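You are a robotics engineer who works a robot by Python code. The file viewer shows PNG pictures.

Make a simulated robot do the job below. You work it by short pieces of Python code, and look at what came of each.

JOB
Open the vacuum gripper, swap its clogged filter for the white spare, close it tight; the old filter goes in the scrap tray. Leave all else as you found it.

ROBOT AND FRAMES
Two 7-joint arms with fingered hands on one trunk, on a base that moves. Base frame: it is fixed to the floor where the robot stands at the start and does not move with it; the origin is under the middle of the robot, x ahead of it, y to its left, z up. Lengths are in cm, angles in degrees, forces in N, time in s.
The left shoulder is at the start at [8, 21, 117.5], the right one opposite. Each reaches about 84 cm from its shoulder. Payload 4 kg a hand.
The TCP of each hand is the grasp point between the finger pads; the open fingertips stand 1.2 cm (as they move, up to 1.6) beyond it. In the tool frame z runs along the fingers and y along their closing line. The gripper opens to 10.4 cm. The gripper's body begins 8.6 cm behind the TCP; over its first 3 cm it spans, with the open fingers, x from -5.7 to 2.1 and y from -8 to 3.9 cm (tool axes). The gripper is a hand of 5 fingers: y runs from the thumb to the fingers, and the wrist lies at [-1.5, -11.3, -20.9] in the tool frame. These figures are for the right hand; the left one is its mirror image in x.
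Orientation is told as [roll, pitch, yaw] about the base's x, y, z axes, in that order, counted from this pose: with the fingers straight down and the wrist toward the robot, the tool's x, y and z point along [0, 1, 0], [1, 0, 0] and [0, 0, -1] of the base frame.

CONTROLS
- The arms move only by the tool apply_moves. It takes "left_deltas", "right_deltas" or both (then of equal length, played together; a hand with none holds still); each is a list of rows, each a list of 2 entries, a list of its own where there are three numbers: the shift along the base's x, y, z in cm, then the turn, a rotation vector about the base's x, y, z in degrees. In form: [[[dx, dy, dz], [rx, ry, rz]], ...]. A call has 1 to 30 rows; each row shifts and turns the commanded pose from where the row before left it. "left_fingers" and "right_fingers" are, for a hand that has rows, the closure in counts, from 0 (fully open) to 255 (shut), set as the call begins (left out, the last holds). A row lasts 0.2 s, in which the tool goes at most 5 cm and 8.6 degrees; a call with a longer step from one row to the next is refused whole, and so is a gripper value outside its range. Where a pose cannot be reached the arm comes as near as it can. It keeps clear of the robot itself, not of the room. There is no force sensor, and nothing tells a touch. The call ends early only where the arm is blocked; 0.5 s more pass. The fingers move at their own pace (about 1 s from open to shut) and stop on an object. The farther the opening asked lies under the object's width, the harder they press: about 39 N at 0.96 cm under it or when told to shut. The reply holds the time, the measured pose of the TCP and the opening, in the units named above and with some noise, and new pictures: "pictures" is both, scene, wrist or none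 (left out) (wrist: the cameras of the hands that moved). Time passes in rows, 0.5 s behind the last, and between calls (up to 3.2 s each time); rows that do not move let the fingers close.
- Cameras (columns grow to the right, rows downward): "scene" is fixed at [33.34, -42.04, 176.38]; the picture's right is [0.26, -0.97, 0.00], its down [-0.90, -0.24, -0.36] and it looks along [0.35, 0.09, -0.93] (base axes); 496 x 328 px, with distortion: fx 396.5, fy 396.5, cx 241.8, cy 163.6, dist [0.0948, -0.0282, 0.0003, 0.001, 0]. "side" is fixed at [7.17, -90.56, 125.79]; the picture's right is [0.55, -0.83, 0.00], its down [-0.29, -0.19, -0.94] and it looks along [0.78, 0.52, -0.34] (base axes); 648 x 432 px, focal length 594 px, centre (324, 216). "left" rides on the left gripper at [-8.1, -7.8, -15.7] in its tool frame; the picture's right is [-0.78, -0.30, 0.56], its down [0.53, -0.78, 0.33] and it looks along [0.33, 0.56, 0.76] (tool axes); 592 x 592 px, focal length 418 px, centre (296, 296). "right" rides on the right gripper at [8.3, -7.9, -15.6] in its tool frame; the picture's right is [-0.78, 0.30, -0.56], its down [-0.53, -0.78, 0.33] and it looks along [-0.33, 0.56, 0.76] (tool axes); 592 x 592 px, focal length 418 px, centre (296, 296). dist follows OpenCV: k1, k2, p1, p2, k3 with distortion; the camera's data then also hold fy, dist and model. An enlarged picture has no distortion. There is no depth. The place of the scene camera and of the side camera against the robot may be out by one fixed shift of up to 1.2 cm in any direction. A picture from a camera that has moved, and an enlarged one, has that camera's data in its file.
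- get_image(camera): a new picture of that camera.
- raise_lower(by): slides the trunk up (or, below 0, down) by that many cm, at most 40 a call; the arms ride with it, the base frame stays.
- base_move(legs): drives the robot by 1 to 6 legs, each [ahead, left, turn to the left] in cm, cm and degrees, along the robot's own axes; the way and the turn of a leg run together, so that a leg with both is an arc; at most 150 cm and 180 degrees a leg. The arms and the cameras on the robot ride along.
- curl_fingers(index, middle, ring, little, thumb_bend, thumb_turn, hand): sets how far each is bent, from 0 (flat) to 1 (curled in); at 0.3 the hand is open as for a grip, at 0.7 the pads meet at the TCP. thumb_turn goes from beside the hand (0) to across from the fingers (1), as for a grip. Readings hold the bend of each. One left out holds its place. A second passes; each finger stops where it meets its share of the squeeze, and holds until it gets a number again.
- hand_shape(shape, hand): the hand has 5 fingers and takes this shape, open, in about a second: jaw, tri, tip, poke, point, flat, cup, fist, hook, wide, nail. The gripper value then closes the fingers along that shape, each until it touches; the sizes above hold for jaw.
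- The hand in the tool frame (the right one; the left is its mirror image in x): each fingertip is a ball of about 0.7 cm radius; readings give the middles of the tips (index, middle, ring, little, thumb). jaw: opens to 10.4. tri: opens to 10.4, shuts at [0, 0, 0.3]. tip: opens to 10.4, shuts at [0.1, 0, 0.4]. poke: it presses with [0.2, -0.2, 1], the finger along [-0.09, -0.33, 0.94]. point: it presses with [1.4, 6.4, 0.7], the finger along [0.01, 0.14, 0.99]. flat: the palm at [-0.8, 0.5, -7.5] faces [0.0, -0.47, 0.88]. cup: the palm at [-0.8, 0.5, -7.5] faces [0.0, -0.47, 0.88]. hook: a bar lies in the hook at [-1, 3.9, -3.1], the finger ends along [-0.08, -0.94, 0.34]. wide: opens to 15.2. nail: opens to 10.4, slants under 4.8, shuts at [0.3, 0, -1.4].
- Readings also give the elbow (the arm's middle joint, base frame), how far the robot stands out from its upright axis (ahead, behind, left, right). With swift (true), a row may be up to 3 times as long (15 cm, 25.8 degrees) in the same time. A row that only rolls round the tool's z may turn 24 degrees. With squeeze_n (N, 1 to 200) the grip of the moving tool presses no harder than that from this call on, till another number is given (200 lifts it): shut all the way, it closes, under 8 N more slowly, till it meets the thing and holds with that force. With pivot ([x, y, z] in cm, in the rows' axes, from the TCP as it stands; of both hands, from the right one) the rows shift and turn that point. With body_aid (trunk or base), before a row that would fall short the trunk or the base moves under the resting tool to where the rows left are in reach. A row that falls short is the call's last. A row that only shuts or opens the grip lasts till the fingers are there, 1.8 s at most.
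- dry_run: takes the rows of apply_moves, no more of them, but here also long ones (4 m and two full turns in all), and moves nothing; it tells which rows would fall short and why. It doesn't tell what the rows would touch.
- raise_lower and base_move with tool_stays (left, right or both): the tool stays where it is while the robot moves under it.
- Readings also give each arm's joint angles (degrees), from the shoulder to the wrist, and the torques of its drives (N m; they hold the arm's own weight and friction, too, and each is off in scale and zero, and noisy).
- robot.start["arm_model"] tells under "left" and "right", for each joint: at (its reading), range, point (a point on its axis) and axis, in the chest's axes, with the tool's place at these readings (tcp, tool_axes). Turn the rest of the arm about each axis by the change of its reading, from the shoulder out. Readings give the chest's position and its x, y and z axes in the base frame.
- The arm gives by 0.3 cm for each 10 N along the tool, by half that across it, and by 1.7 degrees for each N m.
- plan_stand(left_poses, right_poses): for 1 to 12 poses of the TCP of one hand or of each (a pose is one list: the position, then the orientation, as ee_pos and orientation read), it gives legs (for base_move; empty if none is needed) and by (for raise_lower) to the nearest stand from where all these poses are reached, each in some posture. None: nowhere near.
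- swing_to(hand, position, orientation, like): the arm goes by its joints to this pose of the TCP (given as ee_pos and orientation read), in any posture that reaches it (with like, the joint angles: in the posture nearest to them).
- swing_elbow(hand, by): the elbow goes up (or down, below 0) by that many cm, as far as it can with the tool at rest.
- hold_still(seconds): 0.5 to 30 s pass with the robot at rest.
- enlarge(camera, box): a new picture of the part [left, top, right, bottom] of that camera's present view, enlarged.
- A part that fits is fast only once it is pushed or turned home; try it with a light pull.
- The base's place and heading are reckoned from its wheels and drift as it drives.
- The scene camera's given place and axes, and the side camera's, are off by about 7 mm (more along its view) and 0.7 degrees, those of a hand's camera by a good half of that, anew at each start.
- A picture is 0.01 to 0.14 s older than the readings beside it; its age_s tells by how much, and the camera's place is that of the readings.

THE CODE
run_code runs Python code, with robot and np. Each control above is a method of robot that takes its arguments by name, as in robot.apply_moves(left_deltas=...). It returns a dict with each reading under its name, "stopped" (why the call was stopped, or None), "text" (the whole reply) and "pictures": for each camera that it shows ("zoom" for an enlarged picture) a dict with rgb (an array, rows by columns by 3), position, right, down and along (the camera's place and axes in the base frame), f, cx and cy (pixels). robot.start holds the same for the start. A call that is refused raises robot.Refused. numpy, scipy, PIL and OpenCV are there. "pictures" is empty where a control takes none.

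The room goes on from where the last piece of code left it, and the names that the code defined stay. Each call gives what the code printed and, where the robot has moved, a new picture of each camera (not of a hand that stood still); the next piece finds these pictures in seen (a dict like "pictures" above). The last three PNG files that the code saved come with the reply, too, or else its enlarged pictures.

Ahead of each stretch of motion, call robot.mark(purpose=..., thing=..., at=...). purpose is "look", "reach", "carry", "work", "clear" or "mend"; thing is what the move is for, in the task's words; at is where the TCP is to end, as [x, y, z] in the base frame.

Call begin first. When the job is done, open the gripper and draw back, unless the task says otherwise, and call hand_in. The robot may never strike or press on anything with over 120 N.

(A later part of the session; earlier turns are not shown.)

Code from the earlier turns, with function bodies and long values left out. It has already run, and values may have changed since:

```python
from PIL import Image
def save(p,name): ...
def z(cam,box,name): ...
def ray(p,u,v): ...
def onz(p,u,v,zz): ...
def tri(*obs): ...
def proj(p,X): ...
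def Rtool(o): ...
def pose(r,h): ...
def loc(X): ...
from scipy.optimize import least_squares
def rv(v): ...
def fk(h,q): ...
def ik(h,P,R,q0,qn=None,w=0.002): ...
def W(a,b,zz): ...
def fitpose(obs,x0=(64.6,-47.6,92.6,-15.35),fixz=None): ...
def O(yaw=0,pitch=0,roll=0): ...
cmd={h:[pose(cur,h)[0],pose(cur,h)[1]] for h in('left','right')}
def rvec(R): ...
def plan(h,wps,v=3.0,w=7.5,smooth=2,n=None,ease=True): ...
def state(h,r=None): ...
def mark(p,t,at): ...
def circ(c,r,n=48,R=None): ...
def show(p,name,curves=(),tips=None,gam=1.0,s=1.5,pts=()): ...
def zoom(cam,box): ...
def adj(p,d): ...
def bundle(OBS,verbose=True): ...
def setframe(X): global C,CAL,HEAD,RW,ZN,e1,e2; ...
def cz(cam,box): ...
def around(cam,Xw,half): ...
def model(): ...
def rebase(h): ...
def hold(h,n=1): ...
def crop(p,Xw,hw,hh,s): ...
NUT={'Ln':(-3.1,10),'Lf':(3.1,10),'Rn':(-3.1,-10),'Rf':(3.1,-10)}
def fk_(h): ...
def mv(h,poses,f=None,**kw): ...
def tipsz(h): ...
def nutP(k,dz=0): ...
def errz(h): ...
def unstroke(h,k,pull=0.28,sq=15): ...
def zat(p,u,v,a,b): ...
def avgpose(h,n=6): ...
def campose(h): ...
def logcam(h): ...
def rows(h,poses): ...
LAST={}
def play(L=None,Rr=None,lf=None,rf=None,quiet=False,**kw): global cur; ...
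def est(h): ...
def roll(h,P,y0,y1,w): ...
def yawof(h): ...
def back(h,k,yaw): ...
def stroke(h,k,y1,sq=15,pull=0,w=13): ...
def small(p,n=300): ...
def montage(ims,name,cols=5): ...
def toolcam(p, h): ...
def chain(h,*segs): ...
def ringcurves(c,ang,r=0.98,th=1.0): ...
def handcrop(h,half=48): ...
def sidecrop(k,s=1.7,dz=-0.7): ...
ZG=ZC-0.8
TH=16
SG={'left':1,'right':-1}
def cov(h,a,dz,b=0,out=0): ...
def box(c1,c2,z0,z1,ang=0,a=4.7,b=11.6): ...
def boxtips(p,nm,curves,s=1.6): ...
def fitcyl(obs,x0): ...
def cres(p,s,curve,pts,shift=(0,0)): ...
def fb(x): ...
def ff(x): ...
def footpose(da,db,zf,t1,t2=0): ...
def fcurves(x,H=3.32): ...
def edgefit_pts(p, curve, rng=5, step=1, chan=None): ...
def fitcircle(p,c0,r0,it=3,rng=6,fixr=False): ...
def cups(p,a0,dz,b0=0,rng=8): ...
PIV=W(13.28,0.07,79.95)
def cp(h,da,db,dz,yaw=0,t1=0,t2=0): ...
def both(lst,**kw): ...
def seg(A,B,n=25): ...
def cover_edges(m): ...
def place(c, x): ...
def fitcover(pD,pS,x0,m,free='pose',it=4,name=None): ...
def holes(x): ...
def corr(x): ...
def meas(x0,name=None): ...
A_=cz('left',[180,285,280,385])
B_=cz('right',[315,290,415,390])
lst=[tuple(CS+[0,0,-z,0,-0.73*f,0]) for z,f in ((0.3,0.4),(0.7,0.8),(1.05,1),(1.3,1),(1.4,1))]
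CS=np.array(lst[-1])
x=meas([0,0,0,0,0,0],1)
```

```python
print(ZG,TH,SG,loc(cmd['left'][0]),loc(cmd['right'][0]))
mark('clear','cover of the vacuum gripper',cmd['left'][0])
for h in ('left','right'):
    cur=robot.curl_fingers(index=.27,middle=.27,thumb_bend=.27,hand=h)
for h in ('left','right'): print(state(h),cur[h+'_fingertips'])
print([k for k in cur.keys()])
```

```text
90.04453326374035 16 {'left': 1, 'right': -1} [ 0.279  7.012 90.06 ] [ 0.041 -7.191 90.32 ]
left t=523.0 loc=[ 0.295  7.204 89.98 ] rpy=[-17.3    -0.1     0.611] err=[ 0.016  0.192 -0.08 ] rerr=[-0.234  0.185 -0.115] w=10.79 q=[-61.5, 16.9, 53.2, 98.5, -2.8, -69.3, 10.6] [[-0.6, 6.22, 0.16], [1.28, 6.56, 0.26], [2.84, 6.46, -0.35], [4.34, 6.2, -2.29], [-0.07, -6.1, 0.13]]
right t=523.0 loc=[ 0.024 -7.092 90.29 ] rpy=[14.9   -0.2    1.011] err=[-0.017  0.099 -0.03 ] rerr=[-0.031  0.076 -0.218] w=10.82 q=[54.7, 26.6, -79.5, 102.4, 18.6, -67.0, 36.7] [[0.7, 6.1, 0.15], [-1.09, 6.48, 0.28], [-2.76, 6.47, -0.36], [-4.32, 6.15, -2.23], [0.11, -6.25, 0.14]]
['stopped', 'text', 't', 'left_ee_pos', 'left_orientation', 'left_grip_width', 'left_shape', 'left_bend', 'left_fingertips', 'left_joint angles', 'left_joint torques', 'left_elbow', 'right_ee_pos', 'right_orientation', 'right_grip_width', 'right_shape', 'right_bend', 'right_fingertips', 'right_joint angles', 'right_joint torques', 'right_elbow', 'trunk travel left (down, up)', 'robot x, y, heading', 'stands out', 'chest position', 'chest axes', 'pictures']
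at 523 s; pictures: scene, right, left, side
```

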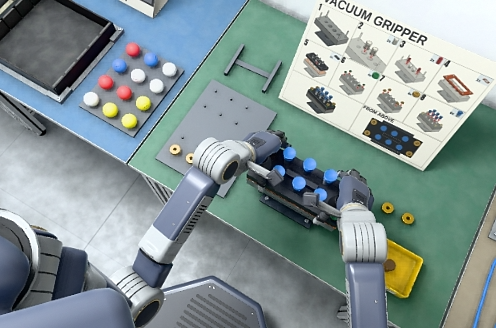

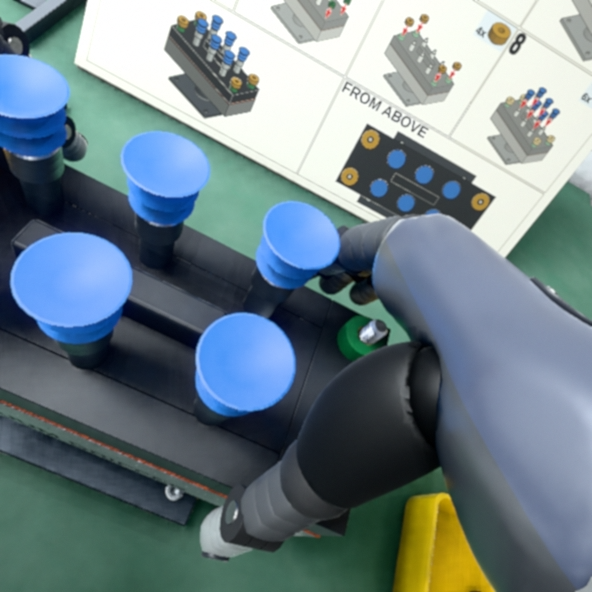

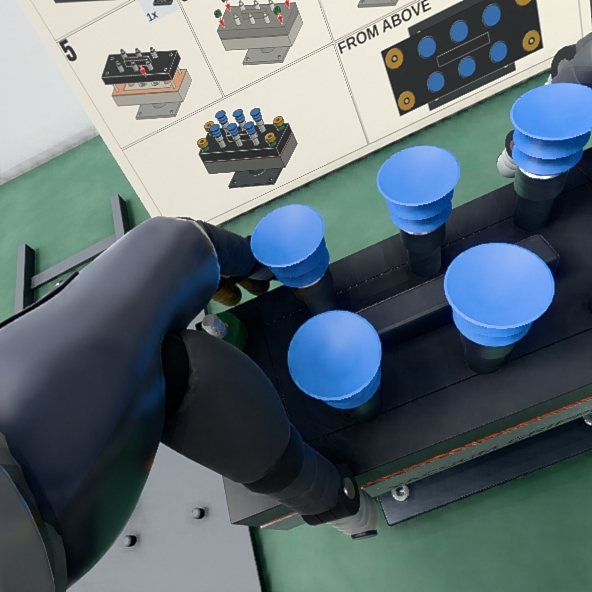

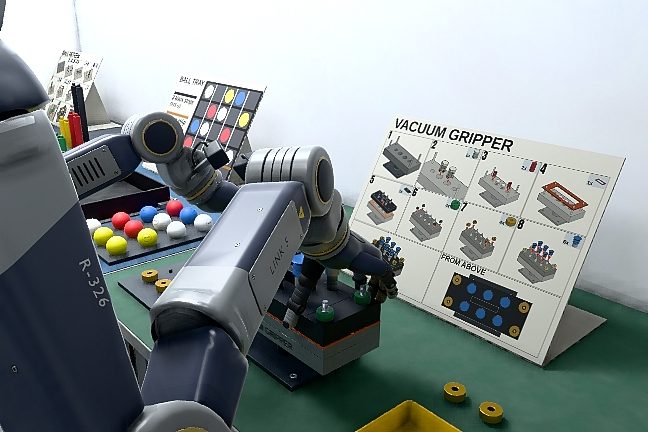

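```python
mark('reach','green spacer on the mat',W(0.6,23.5,88))
L=plan('left',[(W(0.2,7.5,93.5),None),(W(0.2,9.5,97),None),(W(0.4,19,96.5),O(0)),(W(0.6,23.5,88),O(0))],v=3.0,n=13)
Rr=plan('right',[(W(0.1,-7.7,93.7),None),(W(0.1,-9.7,97),None),(W(5.5,-18.5,96.5),O(14)),(W(8.5,-21,87),O(20))],v=3.0,n=13)
keep=dict(LAST)
d=robot.dry_run(left_deltas=rows('left',L),right_deltas=rows('right',Rr));print(d['text'][:400])
play(L=L,Rr=Rr)
cur=robot.hand_shape(shape='nail',hand='left');print(cur['left_fingertips'],cur['left_bend'],cur['left_grip_width'])
```

```text
every row is in reach
left fingertips at the last pose, as now bent (base frame): [[76.9, -28.0, 87.7], [77.6, -26.4, 87.6], [78.1, -24.8, 88.2], [78.2, -23.3, 90.2], [65.2, -24.2, 87.8]]
right fingertips at the last pose, as now bent (base frame): [[72.8, -69.6, 87.0], [73.3, -71.4, 86.8], [73.5, -73.0, 87.4], [73.3, -74.6, 89.4], [60.6, -71.2, 87.0]]
left t=526.2 loc=[ 0.648 23.722 88.06 ] rpy=[-0.2    0.2   -0.189] err=[0.049 0.222 0.06 ] rerr=[-0.204  0.203 -0.185] w=10.86 q=[-43.0, 14.4, 53.3, 99.6, -3.2, -72.0, -13.9]
right t=526.2 loc=[  8.472 -20.842  87.05 ] rpy=[-0.2    0.2   19.811] err=[-0.033  0.157  0.05 ] rerr=[-0.253  0.123 -0.187] w=10.81 q=[53.5, 44.3, -73.6, 77.6, 44.0, -55.3, -3.5]
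[[0.05, 5.83, 0.19], [0.81, -0.46, -4.53], [2.64, -0.62, -5.04], [3.69, -0.89, -5.58], [-0.01, -5.96, 0.15]] [0.31, 0.92, 0.92, 0.93, 0.33, 0.97] 9.39
at 527 s; pictures: scene, right, left, side
```

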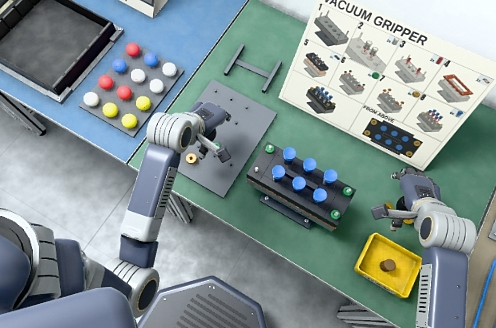

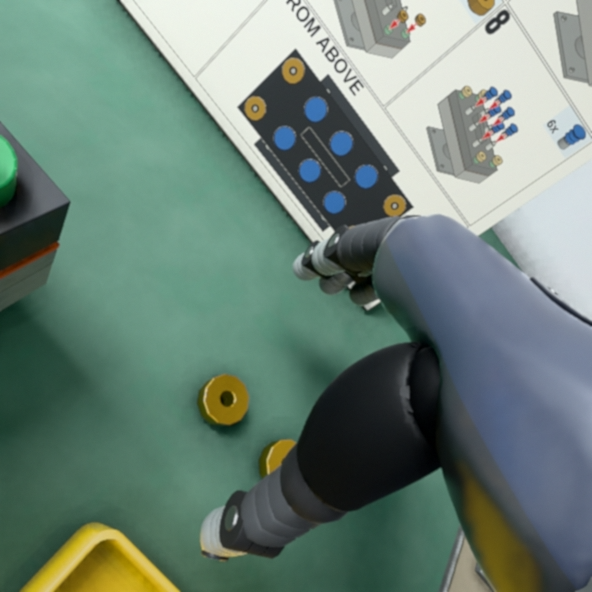

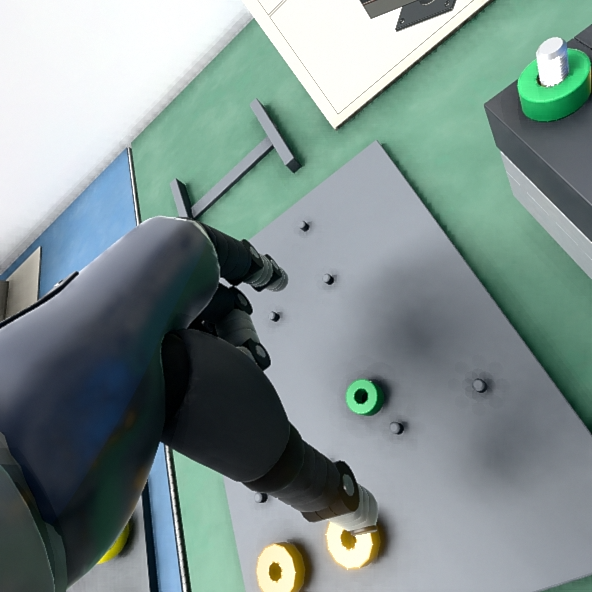

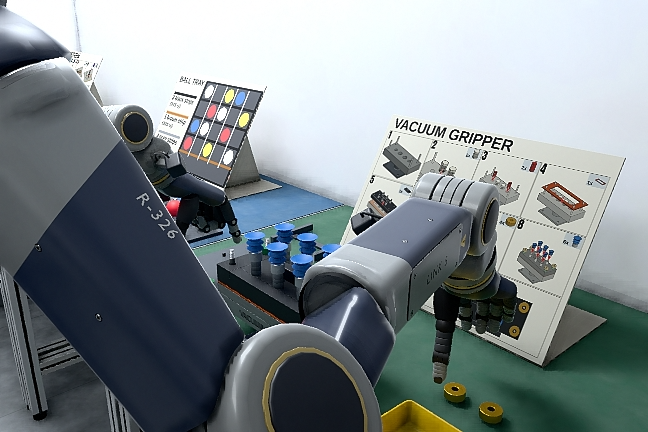

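```python
def cmdcam(p,h,PR=None):
    q=toolcam(p,h);P,R=PR or cmd[h];q=dict(q)
    q['position']=P+R@q['position']
    for k in ('right','down','along'): q[k]=R@q[k]
    return q
pz=zoom('left',[325,350,435,460]);pl=cmdcam(pz,'left')
X=onz(pl,*((np.array([365,396.5])-[325,350])*pz['rgb'].shape[0]/110),81.68);print(loc(X))
x,m=fitcircle(pl,X,0.98,rng=12);print(x,m)
show(pl,'a.png',[circ(W(x[0],x[1],81.68),x[2]),circ(W(x[0],x[1],80.68),x[2]),circ(W(x[0],x[1],81.68),0.45),circ(W(-1.58,23.04,81.25),0.35)],s=1.4)
pS=around('scene',W(-2,26,81),28);show(pS,'b.png',[circ(W(x[0],x[1],81.68),x[2]),circ(W(-6,27.7,82.08),1.32)],s=1.8)
```

```text
[ 0.545 23.566 81.68 ]
[ 0.456 23.556  1.027] 1.0884155755622298
at 527 s; pictures: a.png, b.png
```

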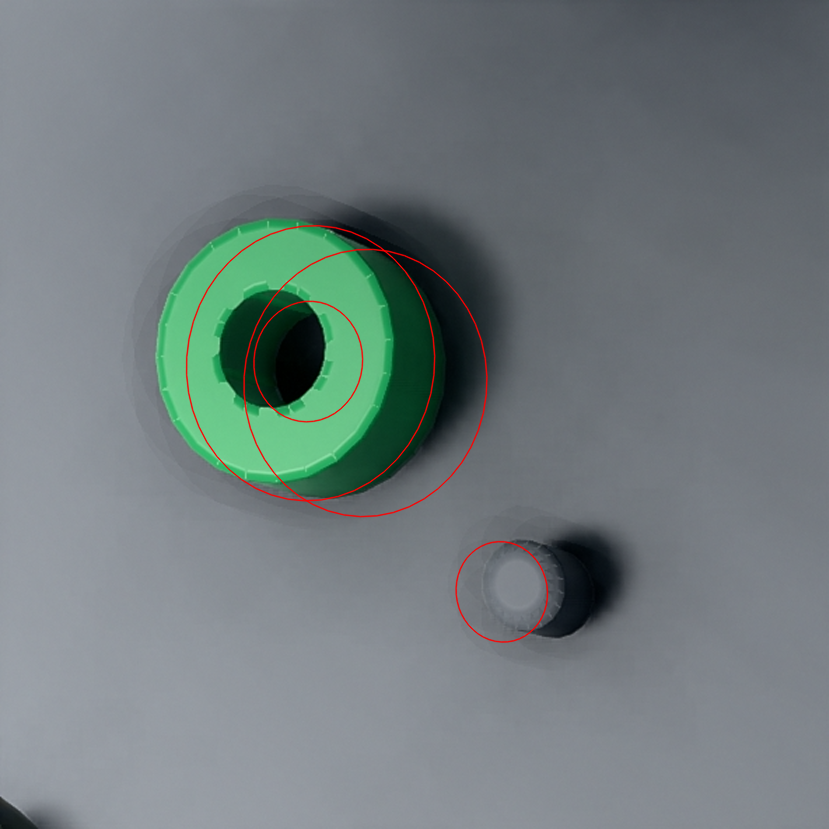

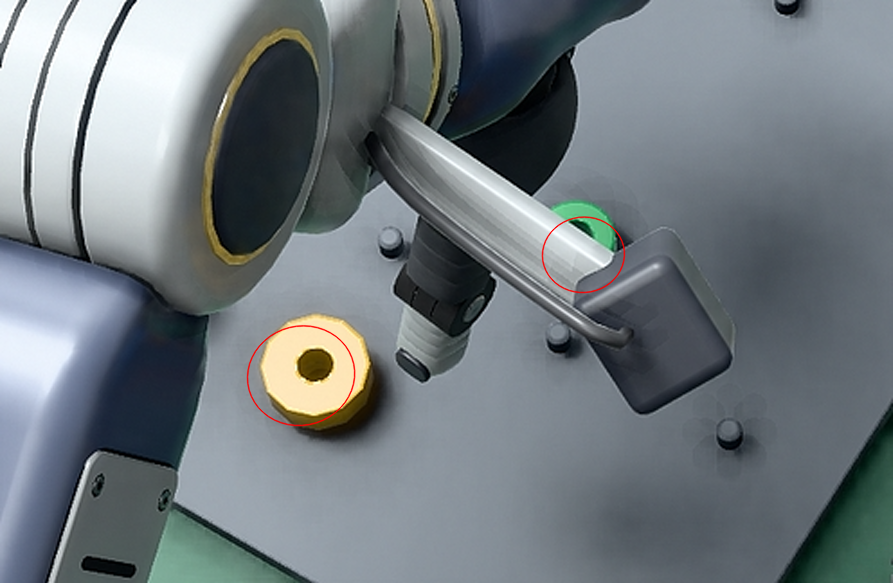

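```python
X=onz(pl,273/1.4,350/1.4,81.68);x,m=fitcircle(pl,X,0.98,rng=5);print('spacer hand',x,m)
Xp=onz(pl,521/1.4,585/1.4,81.25);print('peg hand',loc(Xp))
print('peg scene',loc(onz(pS,558/1.8,333/1.8,81.25)),loc(onz(pS,730/1.8,429/1.8,81.25)),loc(onz(pS,391/1.8,237/1.8,81.25)))
print('spacer scene',loc(onz(pS,578/1.8,235/1.8,81.68)))
xn,m=fitcircle(pS,onz(pS,316/1.8,365/1.8,82.08),1.32,rng=4);print('nut Lf scene',xn,m)
show(pS,'b.png',[circ(W(x[0],x[1],81.68),x[2]),circ(W(xn[0],xn[1],82.08),xn[2])],s=1.8)
# nuts in hand camera
pz2=zoom('left',[245,490,395,592]);pl2=cmdcam(pz2,'left');show(pl2,'a.png',[circ(W(xn[0],xn[1],82.08),xn[2]),circ(W(-6,32,82.08),1.32)],s=1.4)
```

```text
spacer hand [ 0.671 23.779  0.99 ] 0.24200880488375387
peg hand [-1.608 22.881 81.25 ]
peg scene [-1.534 23.06  81.25 ] [-1.515 18.04  81.25 ] [-1.489 28.059 81.25 ]
spacer scene [ 0.835 23.929 81.68 ]
nut Lf scene [-5.591 27.551  1.309] 0.25014783704971044
at 527 s; pictures: b.png, a.png
```

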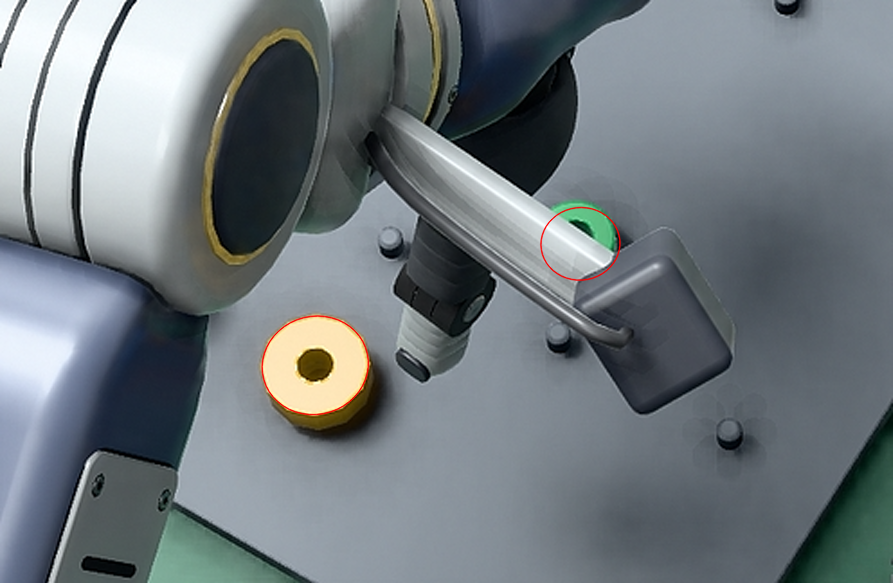

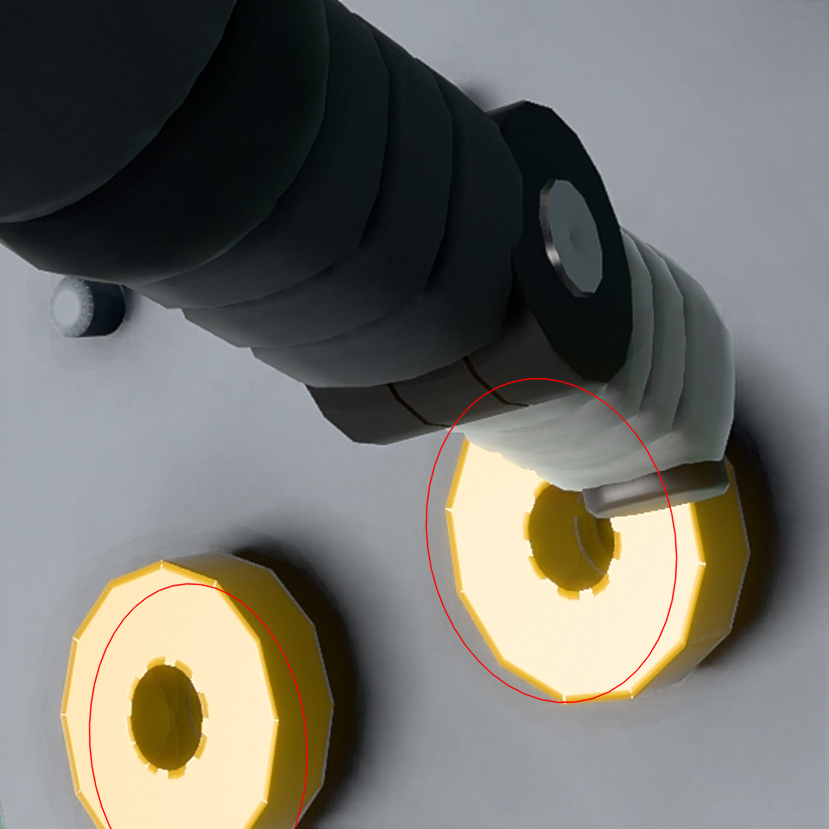

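```python
SPc=np.array([0.67,23.78])
mark('reach','green spacer on the mat',W(*SPc,82.9))
mv('left',plan('left',[(W(*SPc,83.4),O(-34))],v=1.5,w=7),178)
print(cur['left_fingertips'],cur['left_bend'],cur['left_grip_width'])
P,R=cmd['left'];print([loc(P+R@t) for t in np.array(cur['left_fingertips'])])
pz=zoom('left',[230,290,400,460]);pl=cmdcam(pz,'left')
show(pl,'a.png',[circ(W(*SPc,81.68),0.98),circ(W(*SPc,80.68),0.98)],s=1.4,gam=0.8)
pS=around('scene',W(0,24,82),22);show(pS,'b.png',[circ(W(0.78,23.95,81.68),0.98)],s=1.8,tips='left')
```

```text
left t=529.1 loc=[ 0.68  24.021 83.34 ] rpy=[ -0.4    -0.1   -34.289] err=[ 0.012  0.243 -0.06 ] rerr=[-0.387  0.137 -0.286] w=2.93 q=[-27.0, 19.1, 51.9, 85.4, 17.5, -78.8, -61.2]
[[-0.31, 1.95, -1.48], [0.86, -0.42, -4.82], [2.6, -0.68, -5.58], [3.76, -0.81, -6.34], [-0.21, -2.13, -1.56]] [0.72, 0.94, 0.96, 0.97, 0.5, 1.0] 2.93
[array([ 2.111, 22.43 , 84.88 ]), array([ 0.801, 24.726, 88.22 ]), array([ 1.559, 26.313, 88.98 ]), array([ 2.1  , 27.348, 89.74 ]), array([-1.215, 24.795, 84.96 ])]
at 529 s; pictures: scene, left, side, a.png, b.png
```

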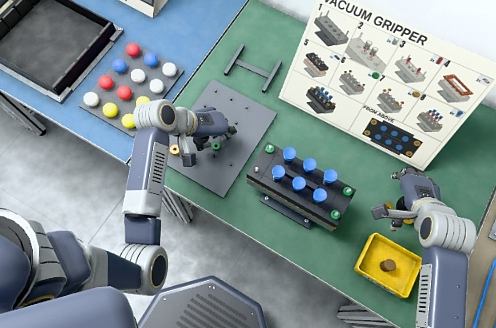

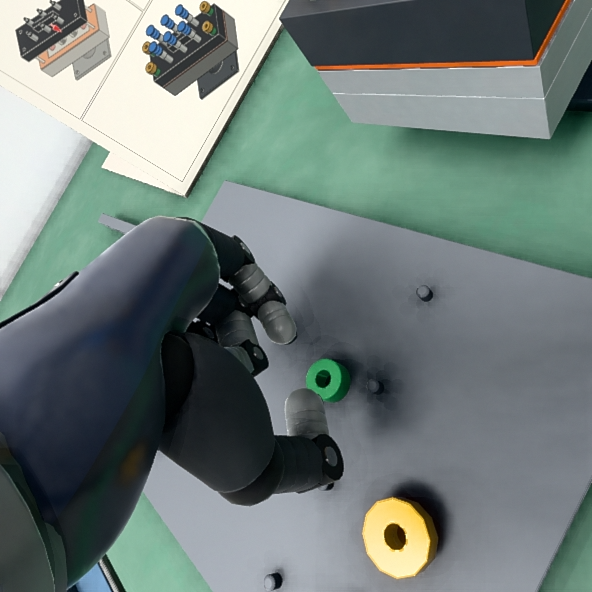

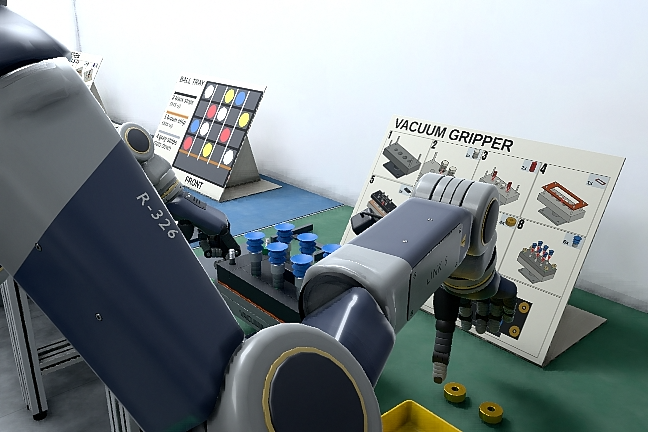

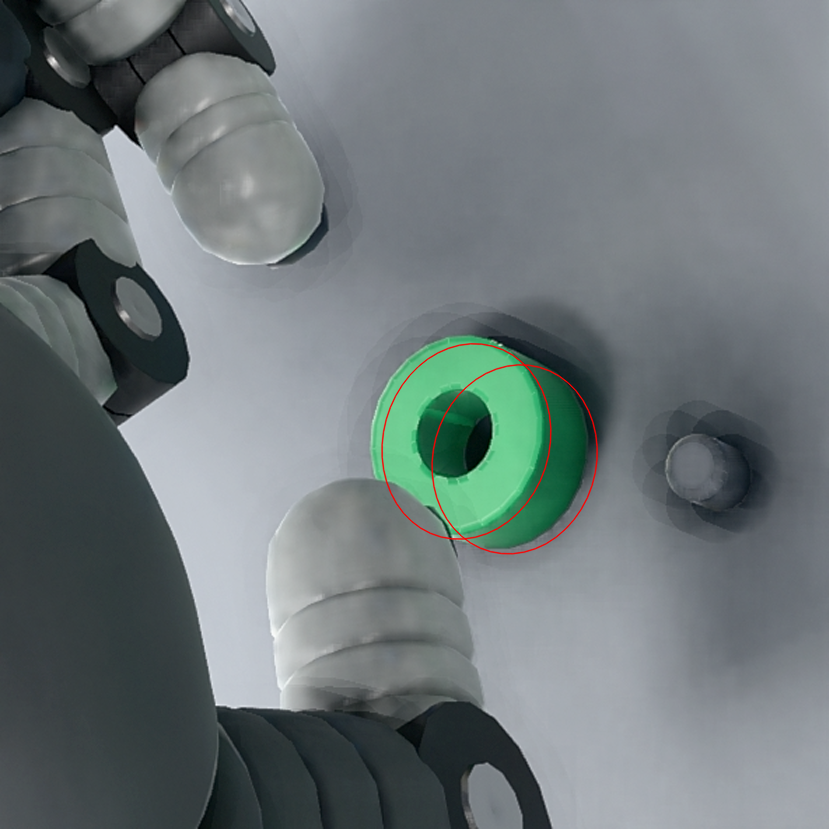

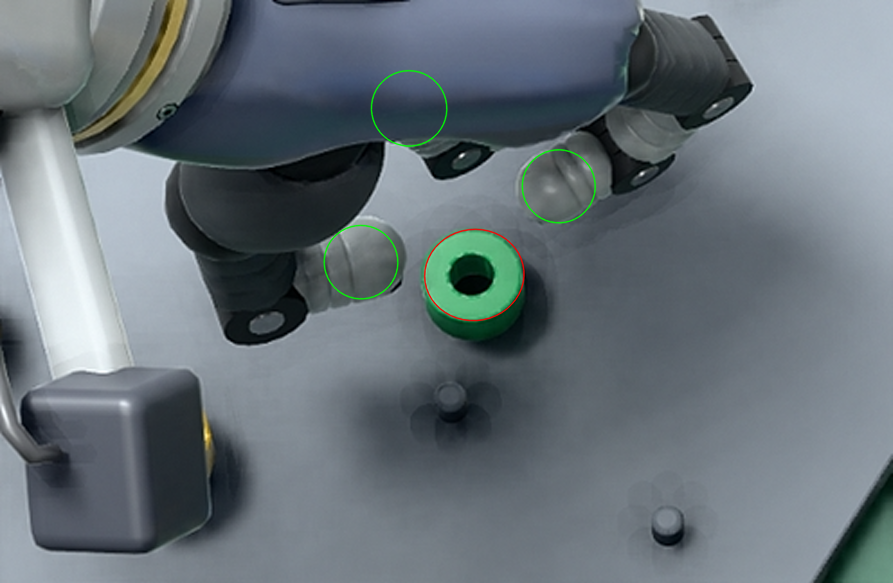

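```python
x,m=fitcircle(pl,onz(pl,458/1.4,435/1.4,81.68),0.98,rng=4);print('hand',x,m)
xs,m=fitcircle(pS,W(0.78,23.95,81.68),0.98,rng=3);print('scene',xs,m)
R=O(-34);NO=np.array([-0.28,-0.05,0])
tgt=W(x[0],x[1],80.0)-R@NO;print(loc(tgt))
mark('reach','green spacer on the mat',tgt)
mv('left',plan('left',[(tgt+[0,0,1.6],R),(tgt,R)],v=0.9,smooth=0))
print(tipsz('left'),cur['left_bend'])
pz=zoom('left',[230,290,400,460]);pl=cmdcam(pz,'left')
show(pl,'a.png',[circ(W(x[0],x[1],81.68),0.98)],s=1.4,gam=0.8)
pS=around('scene',W(0,24,82),16);show(pS,'b.png',[circ(W(xs[0],xs[1],81.68),0.98)],s=1.8,tips='left')
```

```text
hand [ 0.804 23.771  0.995] 0.2837901194245223
scene [ 0.731 23.966  0.957] 0.15521405593387363
[ 1.002 23.975 80.   ]
left t=530.5 loc=[ 0.993 24.014 80.03 ] rpy=[ -0.5    -0.2   -34.089] err=[-0.014  0.039  0.03 ] rerr=[-0.526  0.109 -0.087] w=3.18 q=[-25.9, 18.7, 51.8, 79.2, 18.6, -73.1, -64.0]
[-0.25  2.28 -1.39  0.91 -0.4  -4.7  -0.25 -2.44 -1.42] [0.7, 0.93, 0.95, 0.96, 0.5, 1.0]
at 531 s; pictures: scene, left, side, a.png, b.png
```

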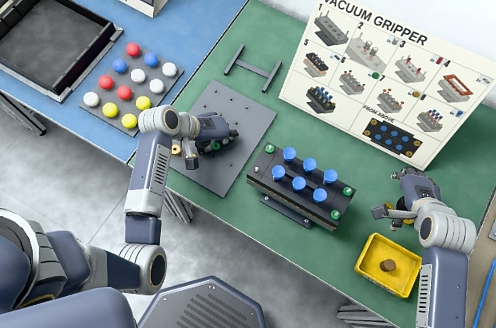

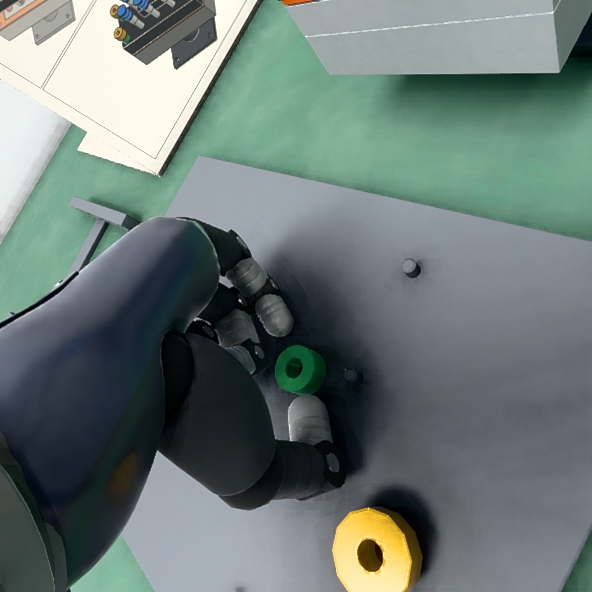

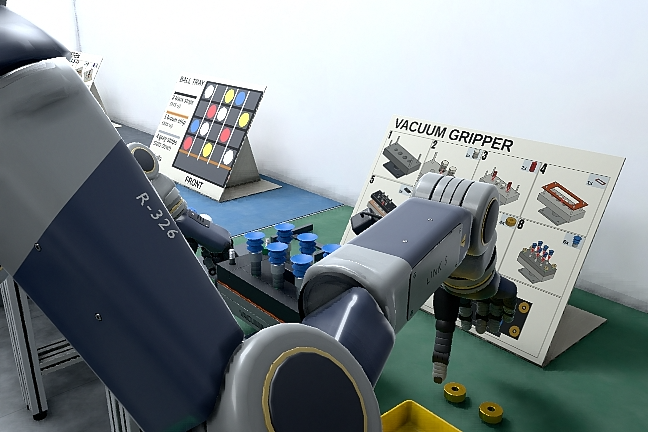

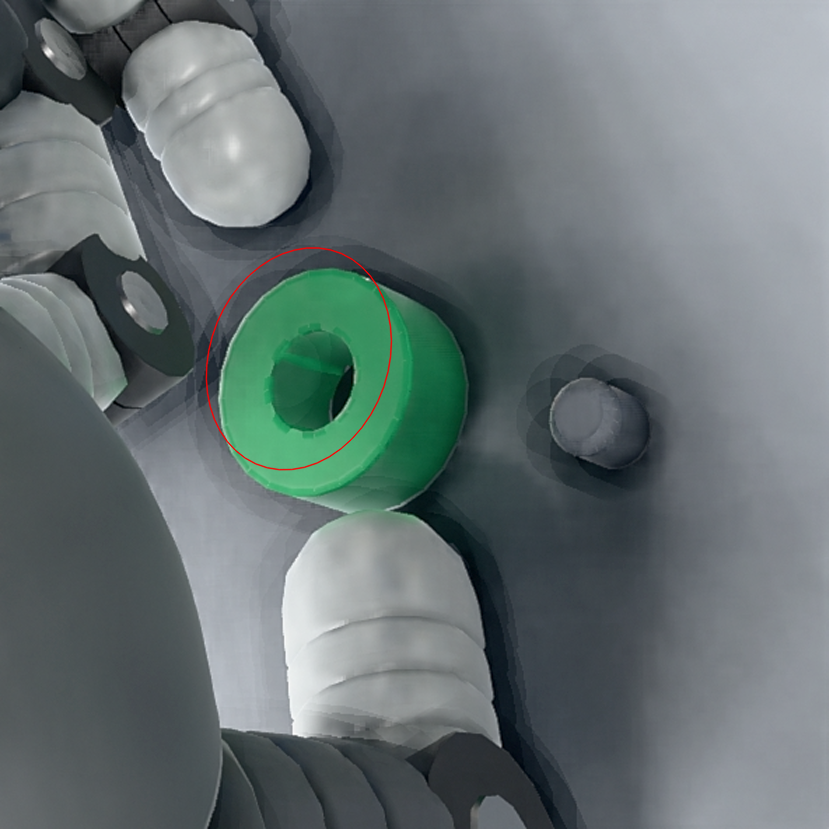

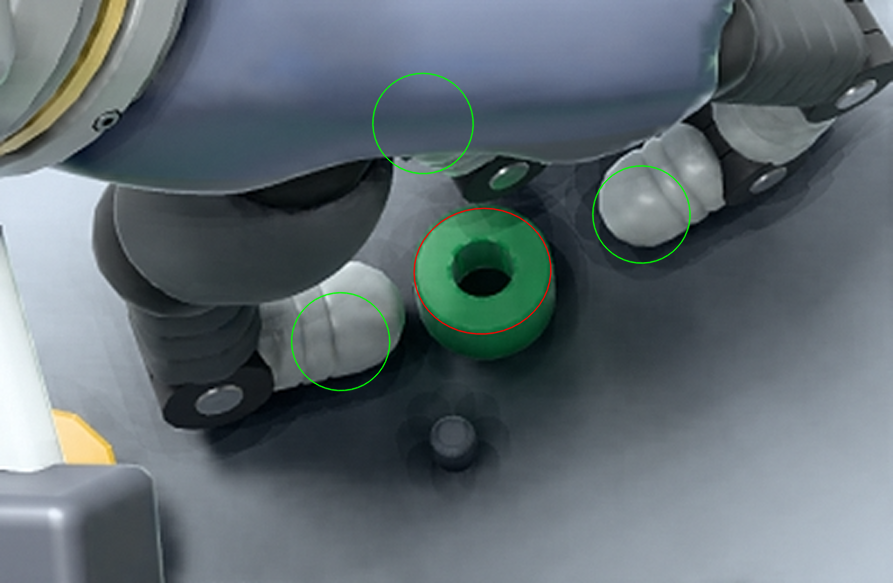

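```python
def fitring(p,c0,r,R=np.eye(3),rng=4,it=3):
    # free 3-D centre of a circle with known radius
    c=np.array(c0,float)
    for k in range(it):
        q,n,ok,g=edgefit_pts(p,circ(c,r,n=73,R=R),rng if k==0 else 3)
        s=least_squares(lambda y:((proj(p,circ(y,r,n=73,R=R))-q)*n).sum(1)[ok],c,loss='cauchy',f_scale=0.5);c=s.x
    return c,np.median(np.abs(s.fun))
x,m=fitcircle(pl,onz(pl,314/1.4,382/1.4,81.68),0.98,rng=4);print('hand',x,m)
P,R=cmd['left'];print('tool',R.T@(W(x[0],x[1],81.68)-P))
pt=toolcam(pz,'left')
T=np.array(cur['left_fingertips'])
def ball(p,X,r=0.7):
    d=X-p['position'];d/=np.linalg.norm(d);a=np.cross(d,[0.3,0.1,1]);a/=np.linalg.norm(a);return circ(X,r,R=np.stack([a,np.cross(d,a),d],1))
show(pt,'a.png',[ball(pt,T[0]),ball(pt,T[4]),circ(R.T@(W(x[0],x[1],81.68)-P),0.99)],s=1.4,gam=0.8)
print(cur['left_joint torques'])
```

```text
hand [ 0.542 23.865  0.994] 0.3496435487116204
tool [-0.351 -0.324 -1.68 ]
[-0.4, 10.03, -1.14, 3.78, 0.23, 0.39, 0.1]
at 531 s; pictures: a.png
```

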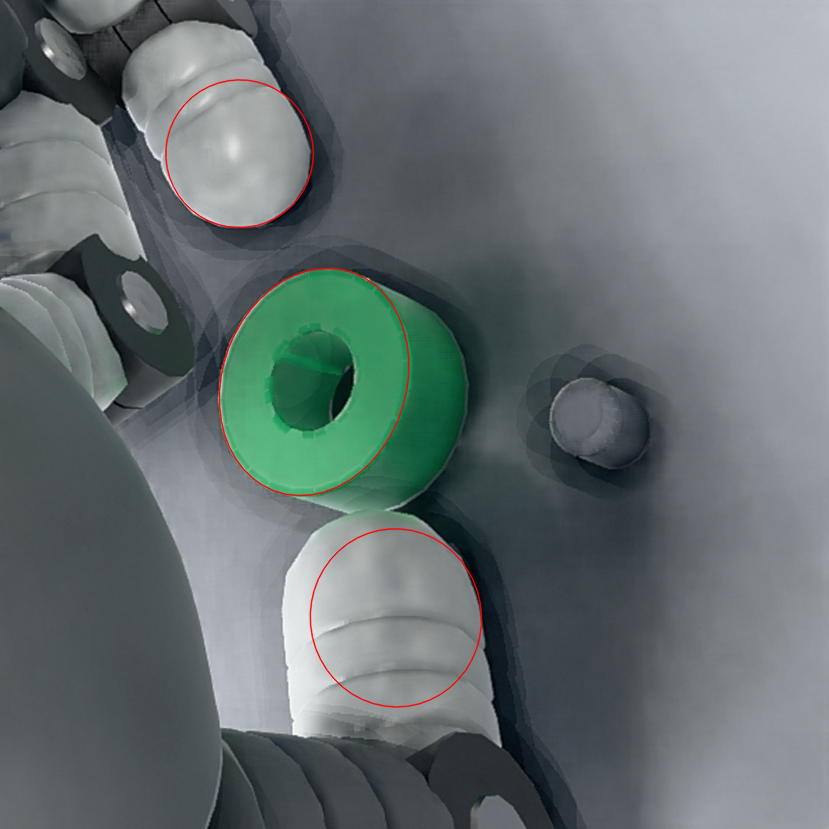

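```python
P,R=cmd['left'];P1=P+R@np.array([-0.12,-0.2,0.05])
mark('carry','green spacer',P1+[0,0,2.4])
mv('left',[(P1,R)]*5,255,squeeze_n=4);print(tipsz('left'),cur['left_bend'])
pz=zoom('left',[230,290,400,460]);pt=toolcam(pz,'left');T=np.array(cur['left_fingertips'])
show(pt,'a.png',[ball(pt,T[0]),ball(pt,T[4])],s=1.4,gam=0.8)
pS=around('scene',W(0,24,82),16);show(pS,'b.png',[],s=1.8)
```

```text
left t=532.0 loc=[ 0.919 23.983 80.04 ] rpy=[ -0.5    -0.2   -34.089] err=[ 0.142 -0.001  0.09 ] rerr=[-0.526  0.109 -0.087] w=1.57 q=[-26.2, 18.3, 51.8, 79.6, 18.9, -73.1, -63.8]
[-0.32  1.49 -1.47  0.93 -0.24 -4.98 -0.19 -1.65 -1.51] [0.73, 0.95, 0.97, 0.98, 0.5, 1.0]
at 532 s; pictures: scene, left, side, a.png, b.png
```

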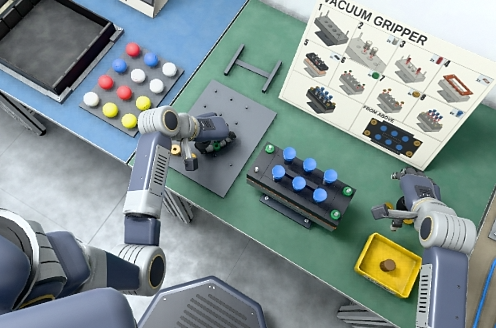

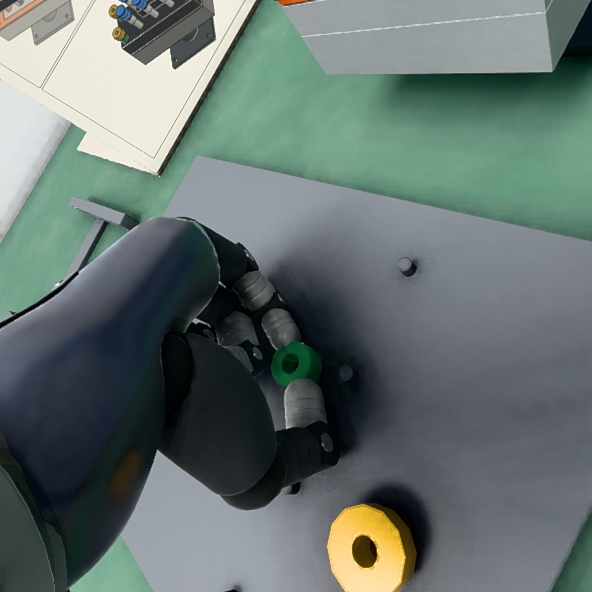

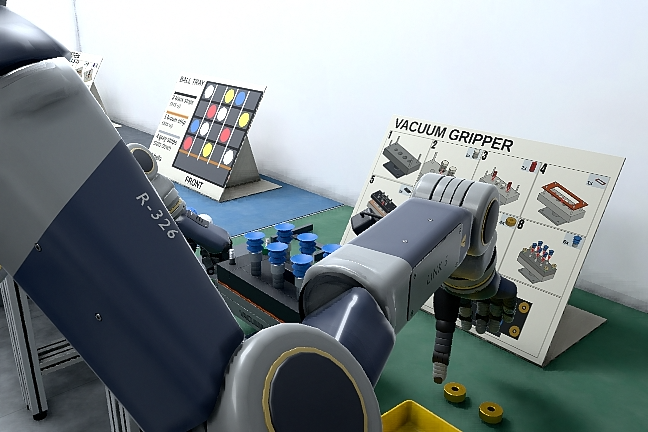

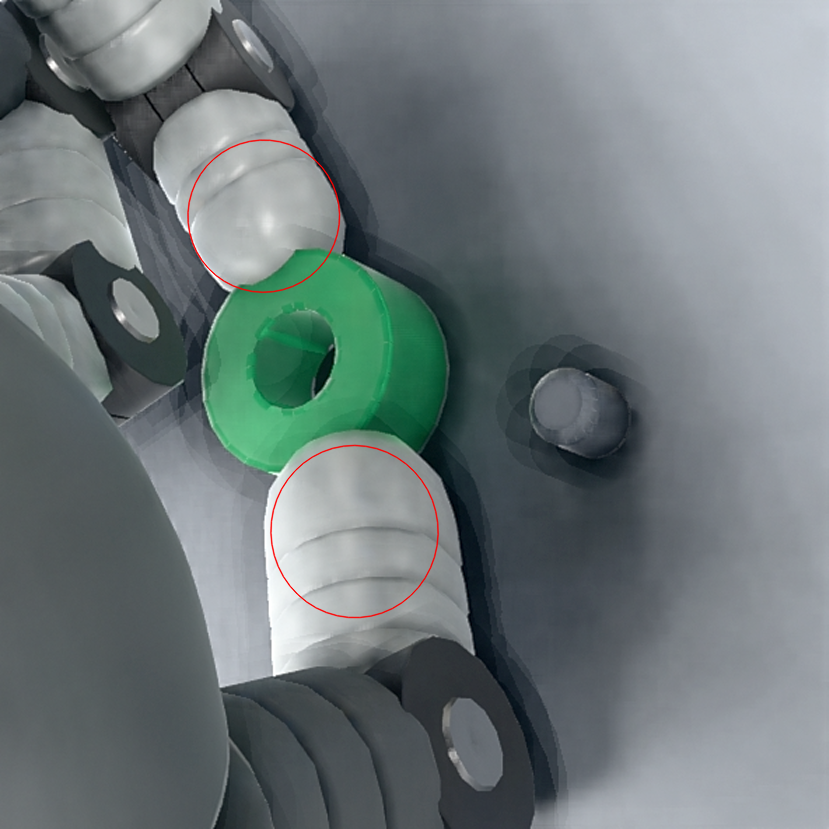

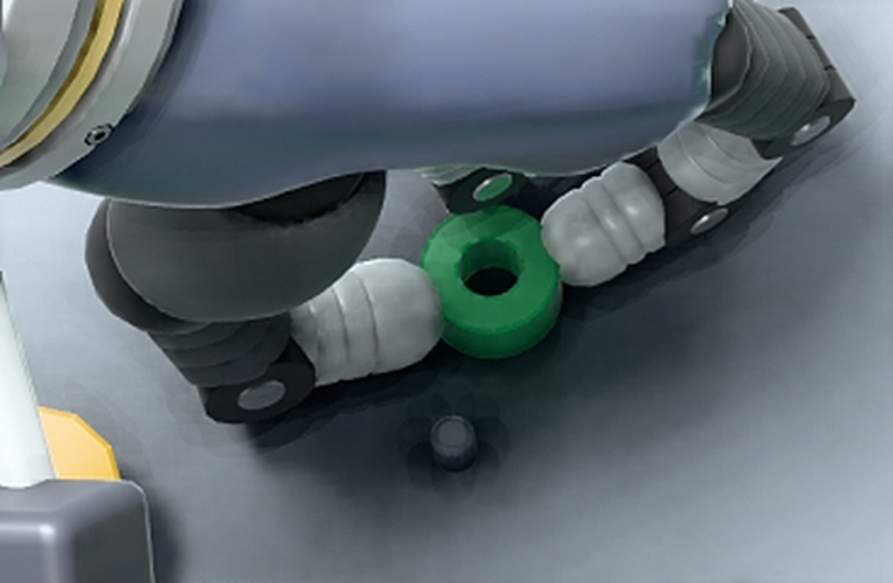

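```python
P,R=cmd['left']
mv('left',[(P+[0,0,z],R) for z in (0.5,1.2,2.0,2.8,3.3)]);print(tipsz('left'),cur['left_bend'])
pz=zoom('left',[230,290,400,460]);pt=toolcam(pz,'left');T=np.array(cur['left_fingertips'])
show(pt,'a.png',[ball(pt,T[0]),ball(pt,T[4])],s=1.4,gam=0.8)
pS=around('scene',W(0,24,85),16);show(pS,'b.png',[],s=1.8)
```

```text
left t=534.1 loc=[ 0.864 23.957 83.07 ] rpy=[ -0.4    -0.1   -34.089] err=[ 0.087 -0.027 -0.18 ] rerr=[-0.387  0.136 -0.086] w=1.45 q=[-27.5, 19.8, 52.9, 84.7, 16.8, -78.5, -61.7]
[-0.32  1.49 -1.47  0.89 -0.32 -5.55 -0.23 -1.62 -1.47] [0.73, 0.99, 0.99, 1.0, 0.5, 1.0]
at 534 s; pictures: scene, left, side, a.png, b.png
```

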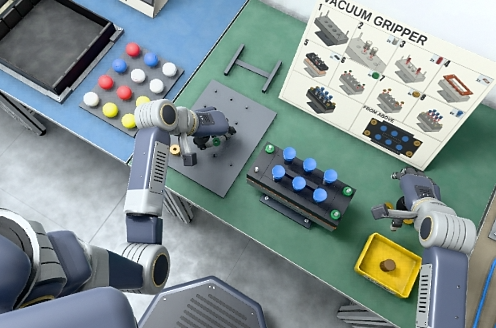

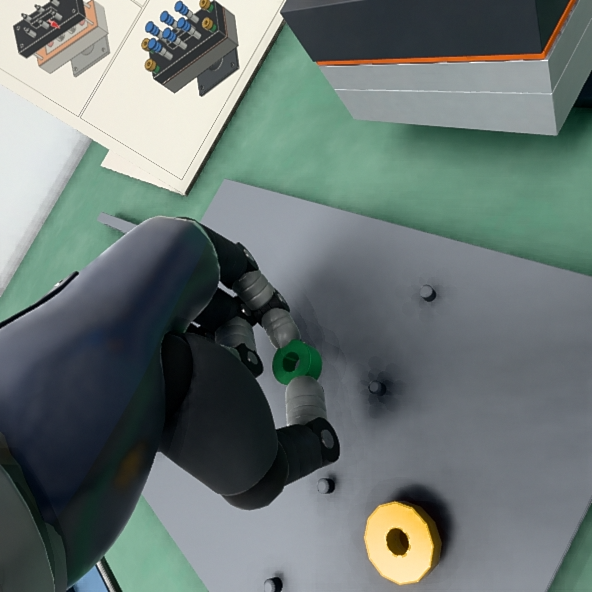

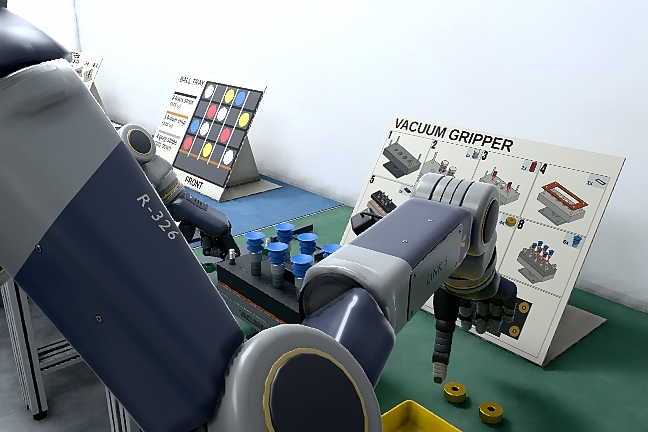

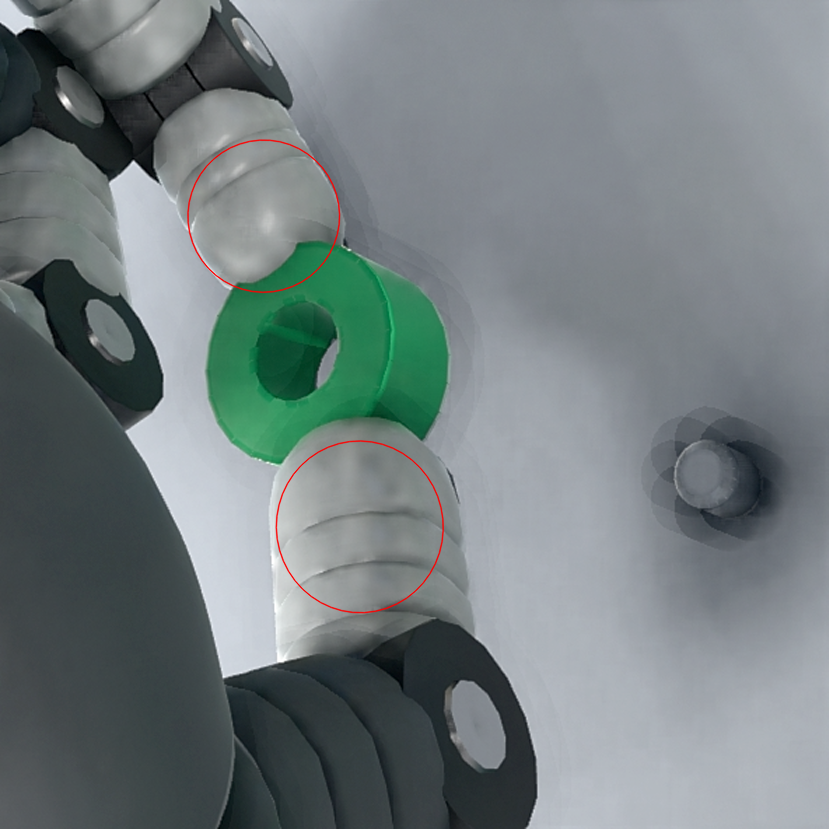

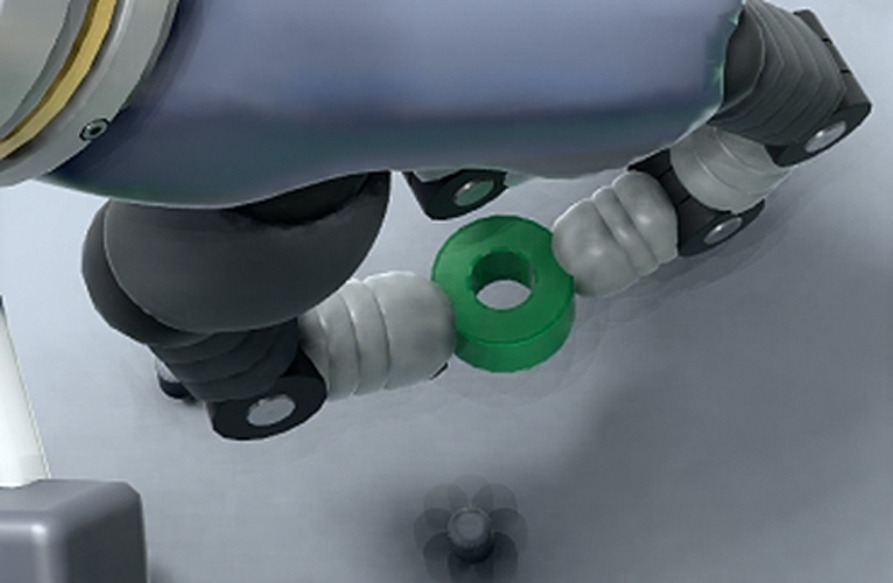

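```python
P,R=cmd['left']
pl=cmdcam(pz,'left')
c=tri((pl,298/1.4,350/1.4),(pS,503/1.8,279/1.8));print(c)
pw=cmdcam(robot.get_image(camera='left')['pictures']['left'],'left')
for nm,a,b in (('dip',(281,299),(722,228)),('pip',(243,252),(825,135)),('thumb ip',(328,440),(272,410))):
    X=tri((pw,*a),(pS,b[0]/1.8,b[1]/1.8));X=X[0] if isinstance(X,tuple) else X;print(nm,R.T@(X-P))
x,m=fitcircle(pl,onz(pl,298/1.4,350/1.4,P[2]+1.68),0.99,rng=4);print(x,m,R.T@(W(x[0],x[1],P[2]+1.68)-P))
```

```text
(array([ 71.264, -25.662,  84.599]), [0.01, 0.01])
dip [-0.751  3.255 -1.424]
pip [-1.057  4.699 -3.918]
thumb ip [-0.579 -3.547 -1.332]
[ 0.602 23.738  0.98 ] 0.5145539593369843 [-0.302 -0.008 -1.68 ]
at 534 s; pictures: none, as the robot has not moved
```

```python
SO=np.array([-0.30,-0.01,-0.68])  # spacer bottom centre in tool frame
R=O(-26);tg=W(-3.1+0.03,10-0.05,93.6)-R@SO
mark('carry','green spacer',tg)
ps=plan('left',[(W(0.3,22,91),O(-31)),(W(-1.5,15.5,95.2),O(-27)),(tg+[0,0,1.7],R),(tg,R)],v=2.0)
print(np.array([loc(p) for p,_ in ps]))
mv('left',ps);print(tipsz('left'))
def look(h,k,zc,r,name=None):
    pS=around('scene',W(*NUT[k],zc),10);pD=around('side',W(*NUT[k],zc-0.8),22)
    return pS,pD
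pS,pD=look('left','Ln',94,0.98)
cs=[circ(W(-3.1,10,94.6),0.98),circ(W(-3.1,10,93.0),0.29)]
show(pS,'b.png',cs,s=1.8);show(pD,'c.png',cs+[circ(W(-3.1,10,93.6),0.98)],s=1.4,gam=0.6)
pz=zoom('left',[240,305,380,445]);pl=cmdcam(pz,'left');show(pl,'a.png',cs,s=1.4,gam=0.8)
```

```text
[[ 0.724 23.766 84.103]
 [ 0.625 23.353 85.713]
 [ 0.509 22.868 87.608]
 [ 0.319 22.128 89.413]
 [ 0.042 21.091 91.041]
 [-0.326 19.741 92.406]
 [-0.762 18.165 93.478]
 [-1.23  16.469 94.337]
 [-1.727 14.652 94.858]
 [-2.238 12.772 94.901]
 [-2.737 10.928 94.502]
 [-2.93  10.215 93.508]
 [-2.93  10.215 92.92 ]]
left t=537.1 loc=[-2.898 10.245 92.77 ] rpy=[ -0.4     0.    -26.289] err=[ 0.03  0.03 -0.15] rerr=[-0.358  0.172 -0.286] w=1.49 q=[-51.8, 16.2, 44.0, 106.5, 1.9, -83.3, -21.0]
[-0.32  1.49 -1.47  0.89 -0.32 -5.55 -0.23 -1.62 -1.47]
at 537 s; pictures: scene, left, side, b.png, c.png, a.png
```

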